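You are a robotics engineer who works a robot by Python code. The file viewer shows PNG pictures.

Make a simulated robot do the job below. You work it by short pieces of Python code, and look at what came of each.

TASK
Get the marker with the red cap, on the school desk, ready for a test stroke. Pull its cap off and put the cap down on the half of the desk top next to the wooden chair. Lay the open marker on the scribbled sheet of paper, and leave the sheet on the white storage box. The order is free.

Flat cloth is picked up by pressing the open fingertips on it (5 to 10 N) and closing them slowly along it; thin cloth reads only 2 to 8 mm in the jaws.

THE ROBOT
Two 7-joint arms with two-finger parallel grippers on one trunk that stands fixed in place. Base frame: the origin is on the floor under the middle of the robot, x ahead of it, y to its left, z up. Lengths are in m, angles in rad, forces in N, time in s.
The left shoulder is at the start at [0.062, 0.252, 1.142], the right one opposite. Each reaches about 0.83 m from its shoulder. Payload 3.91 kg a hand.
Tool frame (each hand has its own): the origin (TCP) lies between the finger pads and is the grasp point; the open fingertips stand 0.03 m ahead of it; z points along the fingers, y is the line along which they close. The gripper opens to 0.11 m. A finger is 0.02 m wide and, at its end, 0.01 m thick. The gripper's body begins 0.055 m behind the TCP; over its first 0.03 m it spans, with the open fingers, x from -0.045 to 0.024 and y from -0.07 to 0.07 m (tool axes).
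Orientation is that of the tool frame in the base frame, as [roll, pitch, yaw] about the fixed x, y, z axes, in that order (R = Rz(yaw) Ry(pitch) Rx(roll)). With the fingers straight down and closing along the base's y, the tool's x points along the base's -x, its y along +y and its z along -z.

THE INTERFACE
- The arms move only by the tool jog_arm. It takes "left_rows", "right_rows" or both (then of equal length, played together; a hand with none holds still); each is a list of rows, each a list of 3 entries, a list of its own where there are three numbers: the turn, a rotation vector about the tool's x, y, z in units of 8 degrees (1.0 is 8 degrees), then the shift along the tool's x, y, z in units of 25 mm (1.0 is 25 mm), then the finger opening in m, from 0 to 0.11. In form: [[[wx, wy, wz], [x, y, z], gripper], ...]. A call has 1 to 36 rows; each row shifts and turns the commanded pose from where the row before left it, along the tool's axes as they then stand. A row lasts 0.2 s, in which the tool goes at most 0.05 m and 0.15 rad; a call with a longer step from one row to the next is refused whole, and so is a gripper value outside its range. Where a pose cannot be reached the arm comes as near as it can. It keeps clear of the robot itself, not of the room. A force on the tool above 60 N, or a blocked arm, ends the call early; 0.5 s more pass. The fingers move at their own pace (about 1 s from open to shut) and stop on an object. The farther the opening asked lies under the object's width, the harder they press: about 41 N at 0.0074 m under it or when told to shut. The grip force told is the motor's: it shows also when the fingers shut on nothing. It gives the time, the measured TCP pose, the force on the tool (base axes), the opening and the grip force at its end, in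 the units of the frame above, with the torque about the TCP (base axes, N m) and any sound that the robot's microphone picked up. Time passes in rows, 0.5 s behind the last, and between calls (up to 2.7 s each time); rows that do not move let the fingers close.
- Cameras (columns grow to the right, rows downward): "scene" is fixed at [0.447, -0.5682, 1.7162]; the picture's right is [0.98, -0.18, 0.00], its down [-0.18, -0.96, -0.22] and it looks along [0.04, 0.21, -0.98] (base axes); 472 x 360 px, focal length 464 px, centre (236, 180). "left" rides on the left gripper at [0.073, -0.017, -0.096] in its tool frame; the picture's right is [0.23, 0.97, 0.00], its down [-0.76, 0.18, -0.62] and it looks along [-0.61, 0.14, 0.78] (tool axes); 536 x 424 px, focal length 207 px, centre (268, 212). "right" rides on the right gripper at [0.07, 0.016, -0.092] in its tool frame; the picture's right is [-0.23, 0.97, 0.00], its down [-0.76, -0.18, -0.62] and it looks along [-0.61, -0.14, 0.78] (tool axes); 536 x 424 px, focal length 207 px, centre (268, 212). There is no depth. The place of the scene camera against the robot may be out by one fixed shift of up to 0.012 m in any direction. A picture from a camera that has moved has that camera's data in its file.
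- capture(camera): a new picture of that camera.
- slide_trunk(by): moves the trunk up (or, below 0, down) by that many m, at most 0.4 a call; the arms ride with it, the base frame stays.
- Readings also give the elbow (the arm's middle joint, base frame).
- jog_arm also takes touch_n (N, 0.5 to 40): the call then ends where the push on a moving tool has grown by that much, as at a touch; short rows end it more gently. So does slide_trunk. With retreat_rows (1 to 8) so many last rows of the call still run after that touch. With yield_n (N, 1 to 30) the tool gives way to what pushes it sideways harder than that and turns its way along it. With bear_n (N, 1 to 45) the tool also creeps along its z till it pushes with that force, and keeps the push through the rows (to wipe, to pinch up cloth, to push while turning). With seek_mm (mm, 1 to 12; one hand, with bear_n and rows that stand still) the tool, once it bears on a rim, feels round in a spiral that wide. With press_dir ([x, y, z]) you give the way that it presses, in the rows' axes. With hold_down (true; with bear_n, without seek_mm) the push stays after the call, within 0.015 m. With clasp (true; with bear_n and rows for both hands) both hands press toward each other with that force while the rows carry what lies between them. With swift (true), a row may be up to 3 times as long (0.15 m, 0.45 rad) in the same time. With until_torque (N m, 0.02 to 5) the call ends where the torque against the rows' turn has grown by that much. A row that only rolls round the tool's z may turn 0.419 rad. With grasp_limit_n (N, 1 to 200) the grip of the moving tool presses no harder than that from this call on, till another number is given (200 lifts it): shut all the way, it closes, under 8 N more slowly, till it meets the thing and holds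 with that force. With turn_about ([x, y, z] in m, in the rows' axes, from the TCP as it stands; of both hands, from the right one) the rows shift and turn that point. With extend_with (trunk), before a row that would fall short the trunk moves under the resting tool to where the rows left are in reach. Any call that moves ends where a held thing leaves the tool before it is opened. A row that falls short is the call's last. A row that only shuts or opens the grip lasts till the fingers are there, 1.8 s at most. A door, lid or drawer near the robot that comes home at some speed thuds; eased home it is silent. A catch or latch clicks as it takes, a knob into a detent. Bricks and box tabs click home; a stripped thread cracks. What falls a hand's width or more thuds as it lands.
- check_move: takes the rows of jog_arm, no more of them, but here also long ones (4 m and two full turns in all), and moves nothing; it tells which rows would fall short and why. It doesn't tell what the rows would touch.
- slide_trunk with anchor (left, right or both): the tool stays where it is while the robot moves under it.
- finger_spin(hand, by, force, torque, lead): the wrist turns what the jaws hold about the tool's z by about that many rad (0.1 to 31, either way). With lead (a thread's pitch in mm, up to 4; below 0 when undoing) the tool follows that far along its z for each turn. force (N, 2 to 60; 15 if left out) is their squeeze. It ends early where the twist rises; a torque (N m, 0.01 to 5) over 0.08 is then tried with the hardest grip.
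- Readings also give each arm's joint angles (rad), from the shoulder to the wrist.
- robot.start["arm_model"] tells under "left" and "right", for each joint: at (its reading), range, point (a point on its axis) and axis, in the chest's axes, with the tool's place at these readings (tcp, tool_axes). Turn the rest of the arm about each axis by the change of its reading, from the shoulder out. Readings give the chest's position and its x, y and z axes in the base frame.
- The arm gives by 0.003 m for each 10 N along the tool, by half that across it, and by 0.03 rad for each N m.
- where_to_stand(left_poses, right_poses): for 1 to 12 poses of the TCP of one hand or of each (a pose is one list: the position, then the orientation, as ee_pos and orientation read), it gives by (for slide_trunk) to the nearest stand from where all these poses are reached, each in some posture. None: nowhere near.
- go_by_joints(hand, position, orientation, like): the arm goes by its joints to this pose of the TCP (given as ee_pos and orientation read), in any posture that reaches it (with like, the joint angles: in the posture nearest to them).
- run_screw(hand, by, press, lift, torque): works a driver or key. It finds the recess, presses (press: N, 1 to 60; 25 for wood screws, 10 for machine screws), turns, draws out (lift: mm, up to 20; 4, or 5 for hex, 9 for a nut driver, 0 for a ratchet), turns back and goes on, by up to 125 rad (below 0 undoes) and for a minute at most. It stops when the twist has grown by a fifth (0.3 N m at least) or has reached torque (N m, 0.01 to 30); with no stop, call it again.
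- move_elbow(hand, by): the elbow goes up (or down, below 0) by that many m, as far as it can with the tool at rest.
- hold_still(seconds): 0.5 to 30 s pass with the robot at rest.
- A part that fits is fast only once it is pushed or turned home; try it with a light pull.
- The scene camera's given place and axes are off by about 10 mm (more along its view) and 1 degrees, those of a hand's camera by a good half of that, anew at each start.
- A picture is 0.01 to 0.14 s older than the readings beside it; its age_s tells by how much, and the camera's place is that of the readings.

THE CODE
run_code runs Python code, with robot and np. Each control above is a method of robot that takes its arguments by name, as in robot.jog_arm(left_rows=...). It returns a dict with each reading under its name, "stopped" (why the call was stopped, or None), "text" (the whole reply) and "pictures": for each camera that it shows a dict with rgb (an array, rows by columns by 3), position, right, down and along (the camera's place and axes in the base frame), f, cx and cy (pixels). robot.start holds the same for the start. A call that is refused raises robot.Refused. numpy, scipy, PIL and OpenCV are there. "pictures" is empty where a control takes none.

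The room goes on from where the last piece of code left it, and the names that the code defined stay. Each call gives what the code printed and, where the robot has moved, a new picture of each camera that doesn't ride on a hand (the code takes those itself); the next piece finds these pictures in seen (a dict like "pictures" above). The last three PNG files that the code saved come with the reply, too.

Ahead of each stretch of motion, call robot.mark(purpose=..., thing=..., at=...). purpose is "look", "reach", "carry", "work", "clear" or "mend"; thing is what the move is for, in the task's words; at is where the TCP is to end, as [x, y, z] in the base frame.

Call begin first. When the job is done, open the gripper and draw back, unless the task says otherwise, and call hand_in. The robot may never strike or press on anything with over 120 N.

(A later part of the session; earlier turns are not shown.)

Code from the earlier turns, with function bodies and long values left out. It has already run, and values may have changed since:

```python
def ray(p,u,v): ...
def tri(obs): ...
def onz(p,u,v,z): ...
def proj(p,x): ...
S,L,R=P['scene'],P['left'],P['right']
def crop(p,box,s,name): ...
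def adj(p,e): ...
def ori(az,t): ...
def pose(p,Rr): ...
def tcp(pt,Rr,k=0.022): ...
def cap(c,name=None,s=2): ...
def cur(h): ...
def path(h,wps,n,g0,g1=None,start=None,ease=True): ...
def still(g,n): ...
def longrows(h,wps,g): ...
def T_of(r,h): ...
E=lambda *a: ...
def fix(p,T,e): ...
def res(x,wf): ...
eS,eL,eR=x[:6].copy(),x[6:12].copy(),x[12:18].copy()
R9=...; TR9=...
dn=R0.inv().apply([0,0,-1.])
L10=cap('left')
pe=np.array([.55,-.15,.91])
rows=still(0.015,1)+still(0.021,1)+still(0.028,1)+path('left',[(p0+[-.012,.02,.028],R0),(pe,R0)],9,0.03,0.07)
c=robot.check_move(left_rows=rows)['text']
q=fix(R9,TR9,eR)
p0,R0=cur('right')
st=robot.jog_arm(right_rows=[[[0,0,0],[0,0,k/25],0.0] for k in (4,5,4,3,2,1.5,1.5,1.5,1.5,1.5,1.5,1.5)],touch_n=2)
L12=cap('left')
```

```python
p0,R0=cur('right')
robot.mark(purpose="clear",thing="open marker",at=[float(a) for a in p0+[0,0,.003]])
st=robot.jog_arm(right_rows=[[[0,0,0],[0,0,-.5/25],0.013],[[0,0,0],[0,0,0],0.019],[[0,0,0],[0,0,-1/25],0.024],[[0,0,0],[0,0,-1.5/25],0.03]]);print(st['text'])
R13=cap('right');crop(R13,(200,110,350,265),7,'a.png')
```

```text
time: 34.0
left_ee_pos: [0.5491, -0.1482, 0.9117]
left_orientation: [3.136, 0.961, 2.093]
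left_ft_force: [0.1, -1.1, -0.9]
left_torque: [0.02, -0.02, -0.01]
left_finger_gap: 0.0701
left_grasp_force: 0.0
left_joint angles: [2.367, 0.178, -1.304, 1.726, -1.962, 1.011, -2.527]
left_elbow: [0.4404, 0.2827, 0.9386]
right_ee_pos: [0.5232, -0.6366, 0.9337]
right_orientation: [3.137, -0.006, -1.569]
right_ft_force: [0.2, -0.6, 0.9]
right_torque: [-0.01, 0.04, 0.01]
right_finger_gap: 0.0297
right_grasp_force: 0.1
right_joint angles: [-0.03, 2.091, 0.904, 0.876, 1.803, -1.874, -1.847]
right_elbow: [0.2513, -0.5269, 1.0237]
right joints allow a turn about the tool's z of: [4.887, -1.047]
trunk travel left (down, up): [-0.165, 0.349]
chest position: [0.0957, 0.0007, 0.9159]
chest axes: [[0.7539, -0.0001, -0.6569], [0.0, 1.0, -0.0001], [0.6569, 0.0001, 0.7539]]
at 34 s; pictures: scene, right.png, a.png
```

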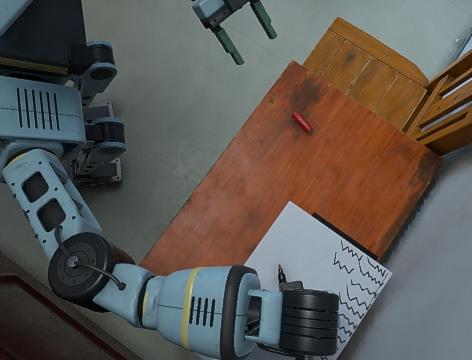

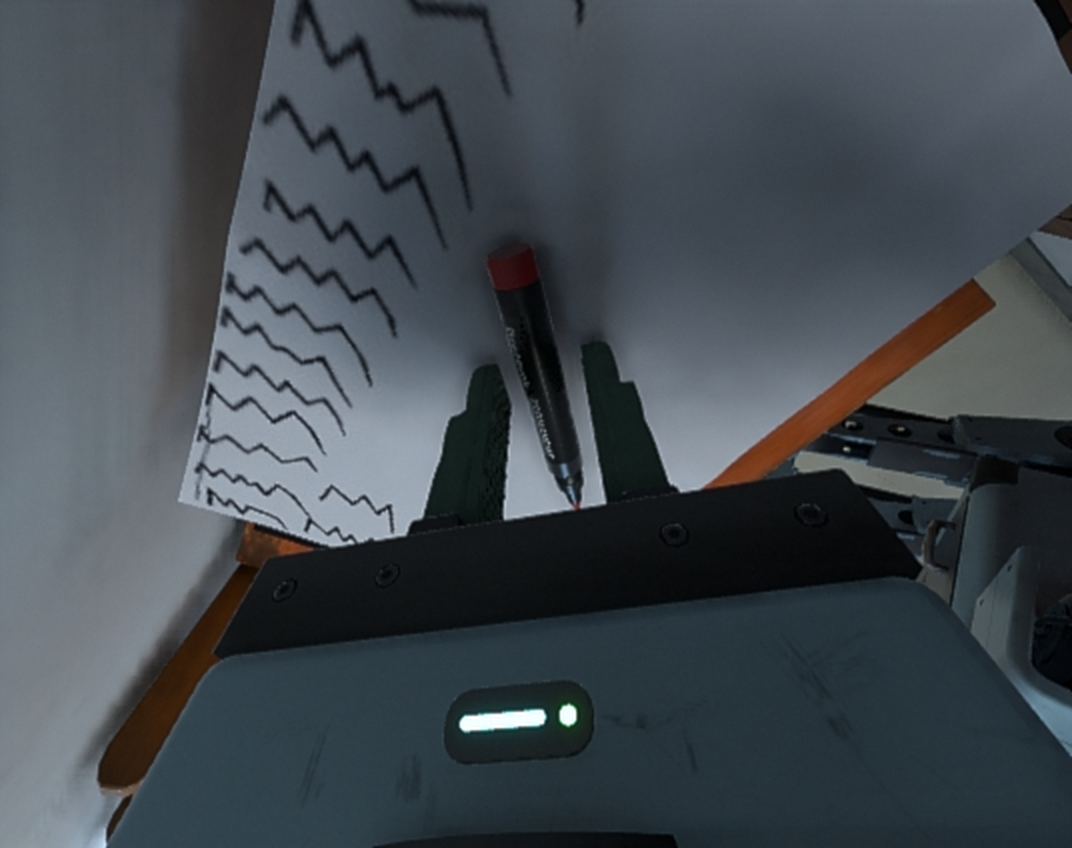

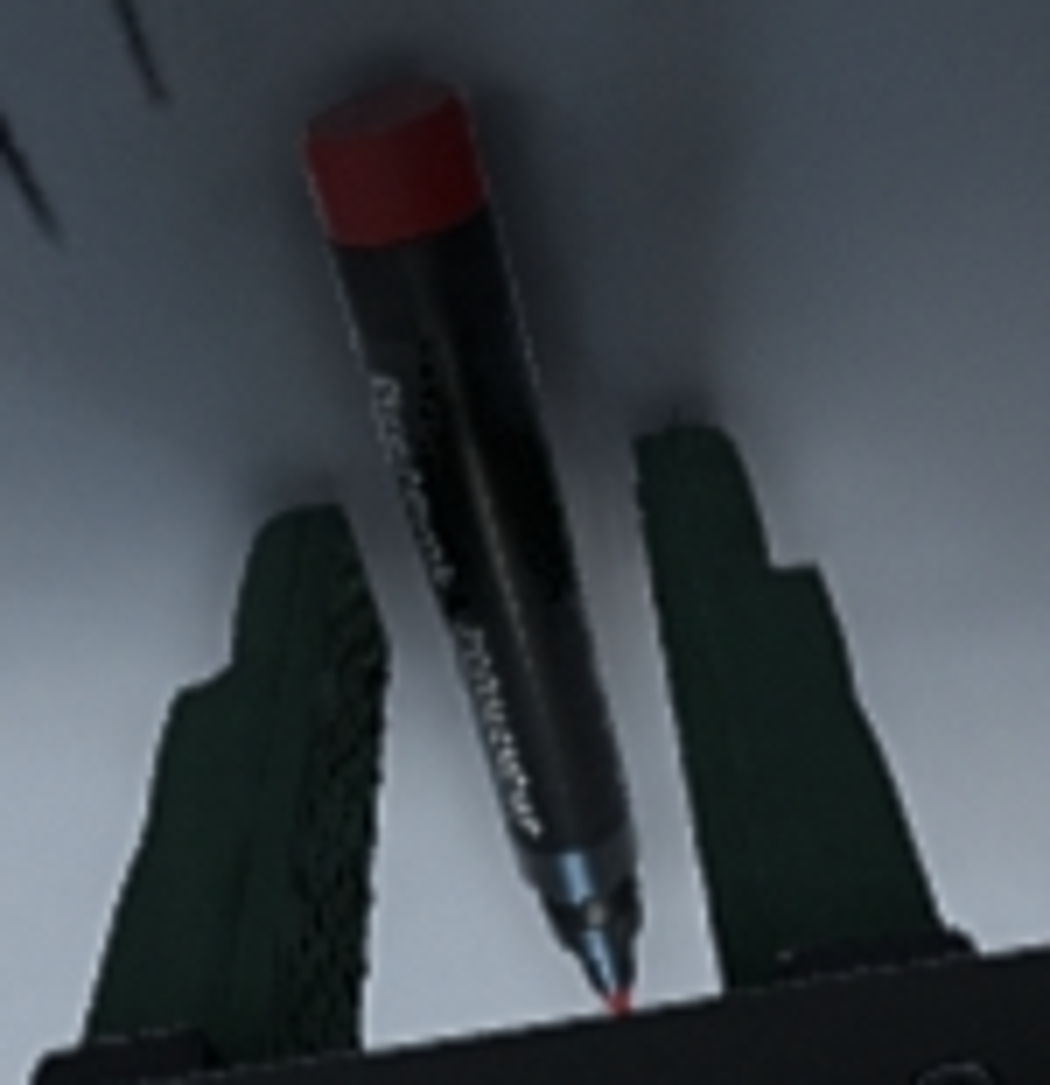

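```python
p0,R0=cur('right');pe=np.array([.39,-.49,1.0])
rows=path('right',[(p0+[-.003,.004,.04],R0),(pe,ori(80,10))],11,0.03,0.08)
c=robot.check_move(right_rows=rows)['text'];print(c)
if c.startswith('every'):
    robot.mark(purpose="clear",thing="open marker",at=[float(a) for a in pe])
    st=robot.jog_arm(right_rows=rows);print(st['text'])
    S14=cap('scene',s=3);R14=cap('right');L14=cap('left')
```

```text
every row is in reach
time: 36.7
left_ee_pos: [0.5493, -0.1483, 0.9114]
left_orientation: [3.136, 0.961, 2.093]
left_ft_force: [0.0, 0.1, -0.5]
left_torque: [-0.03, -0.01, 0.01]
left_finger_gap: 0.0701
left_grasp_force: 0.0
left_joint angles: [2.368, 0.178, -1.302, 1.726, -1.96, 1.012, -2.527]
left_elbow: [0.4431, 0.2784, 0.9351]
right_ee_pos: [0.3899, -0.4915, 0.9981]
right_orientation: [-3.138, 0.173, -1.745]
right_ft_force: [0.7, -0.1, 0.0]
right_torque: [-0.01, 0.0, 0.01]
right_finger_gap: 0.0797
right_grasp_force: 0.0
right_joint angles: [0.981, 2.094, 0.119, 1.655, 2.307, -1.831, -1.211]
right_elbow: [0.0973, -0.5363, 1.0731]
right joints allow a turn about the tool's z of: [4.538, -1.92]
trunk travel left (down, up): [-0.165, 0.349]
chest position: [0.0967, -0.0005, 0.9157]
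chest axes: [[0.7533, 0.0, -0.6577], [0.0, 1.0, 0.0], [0.6577, -0.0001, 0.7533]]
at 37 s; pictures: scene, scene.png, right.png, left.png
```

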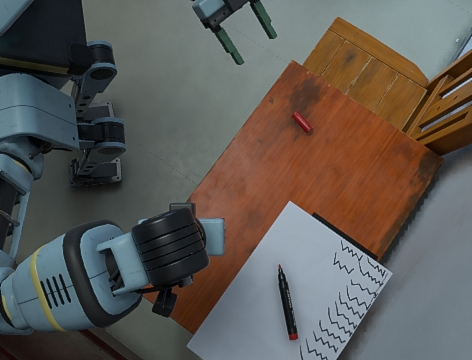

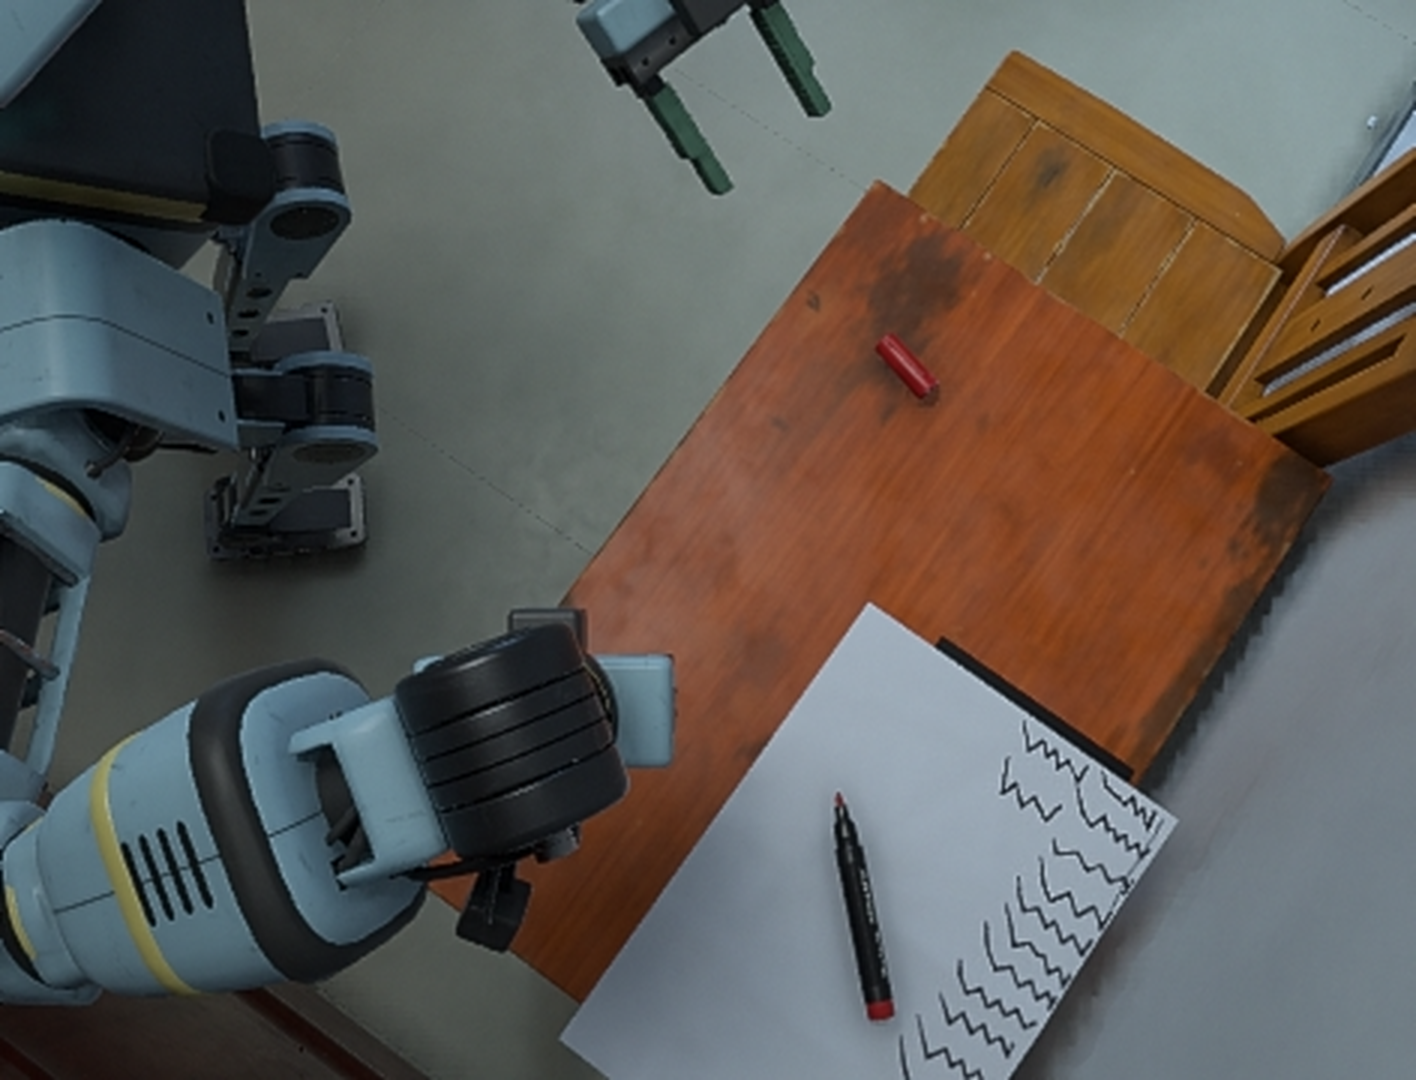

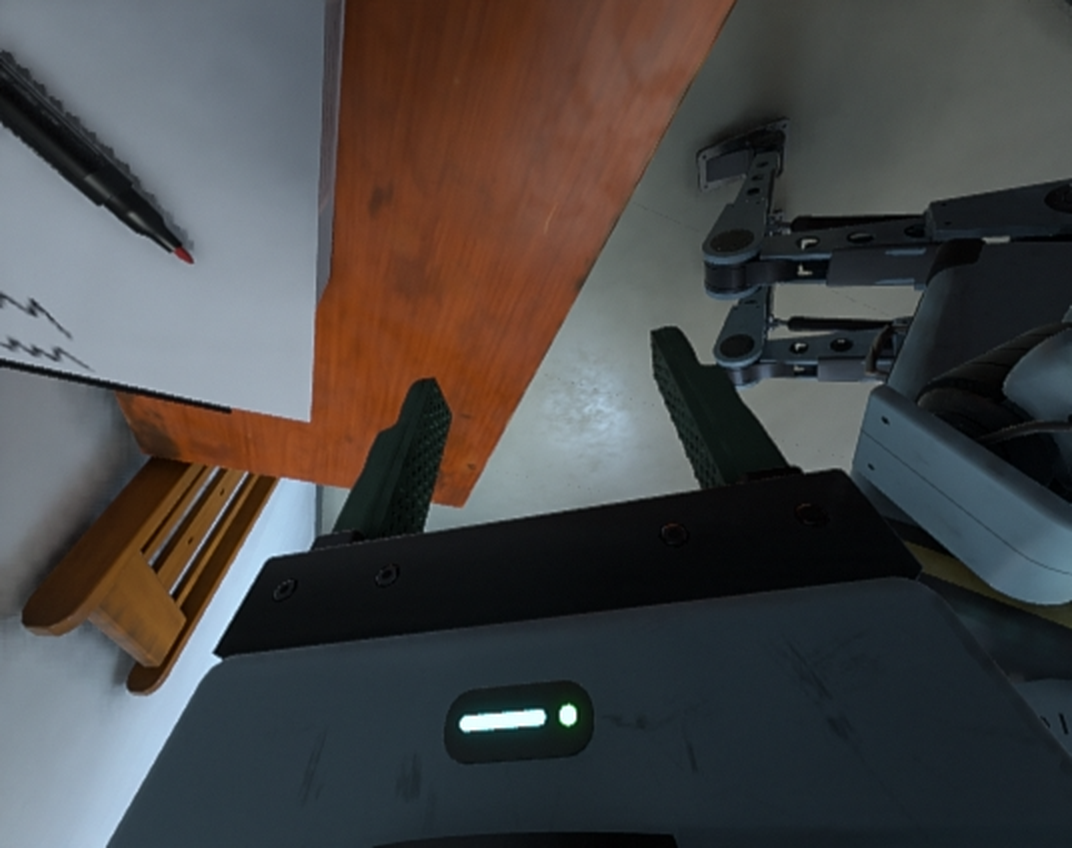

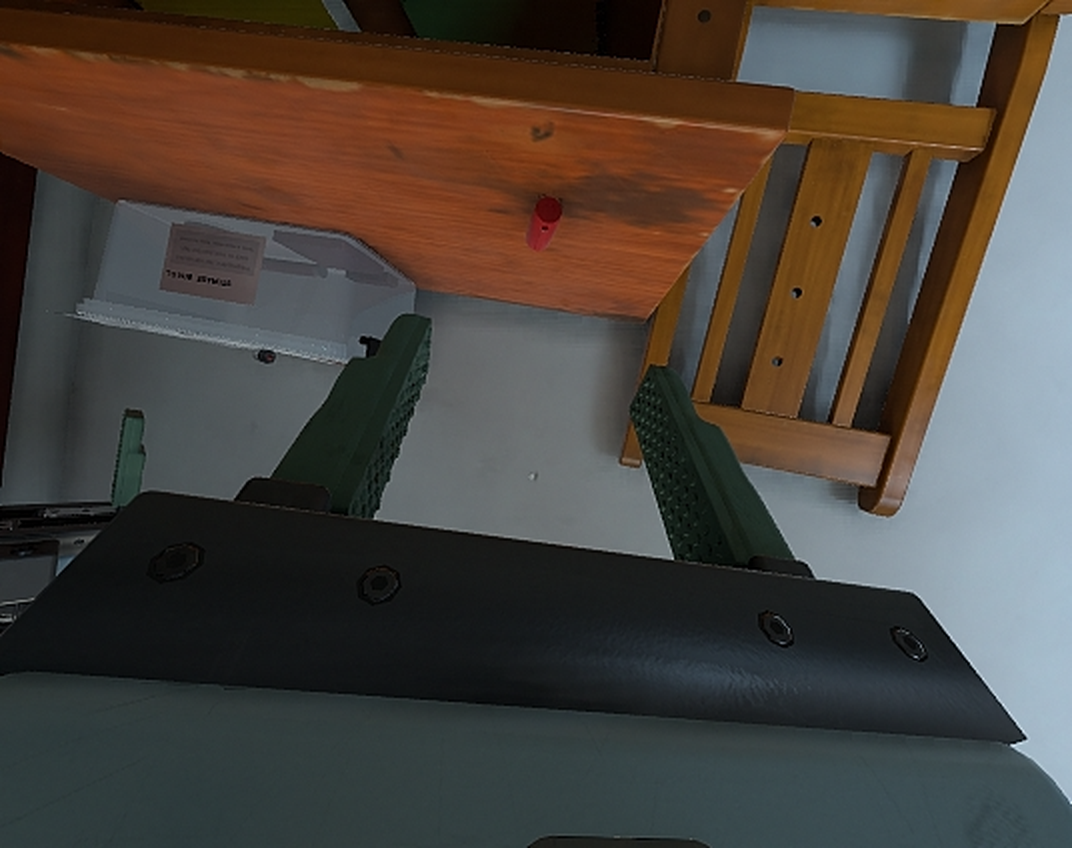

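Request:
hand_in()

```text
Handed in.
```

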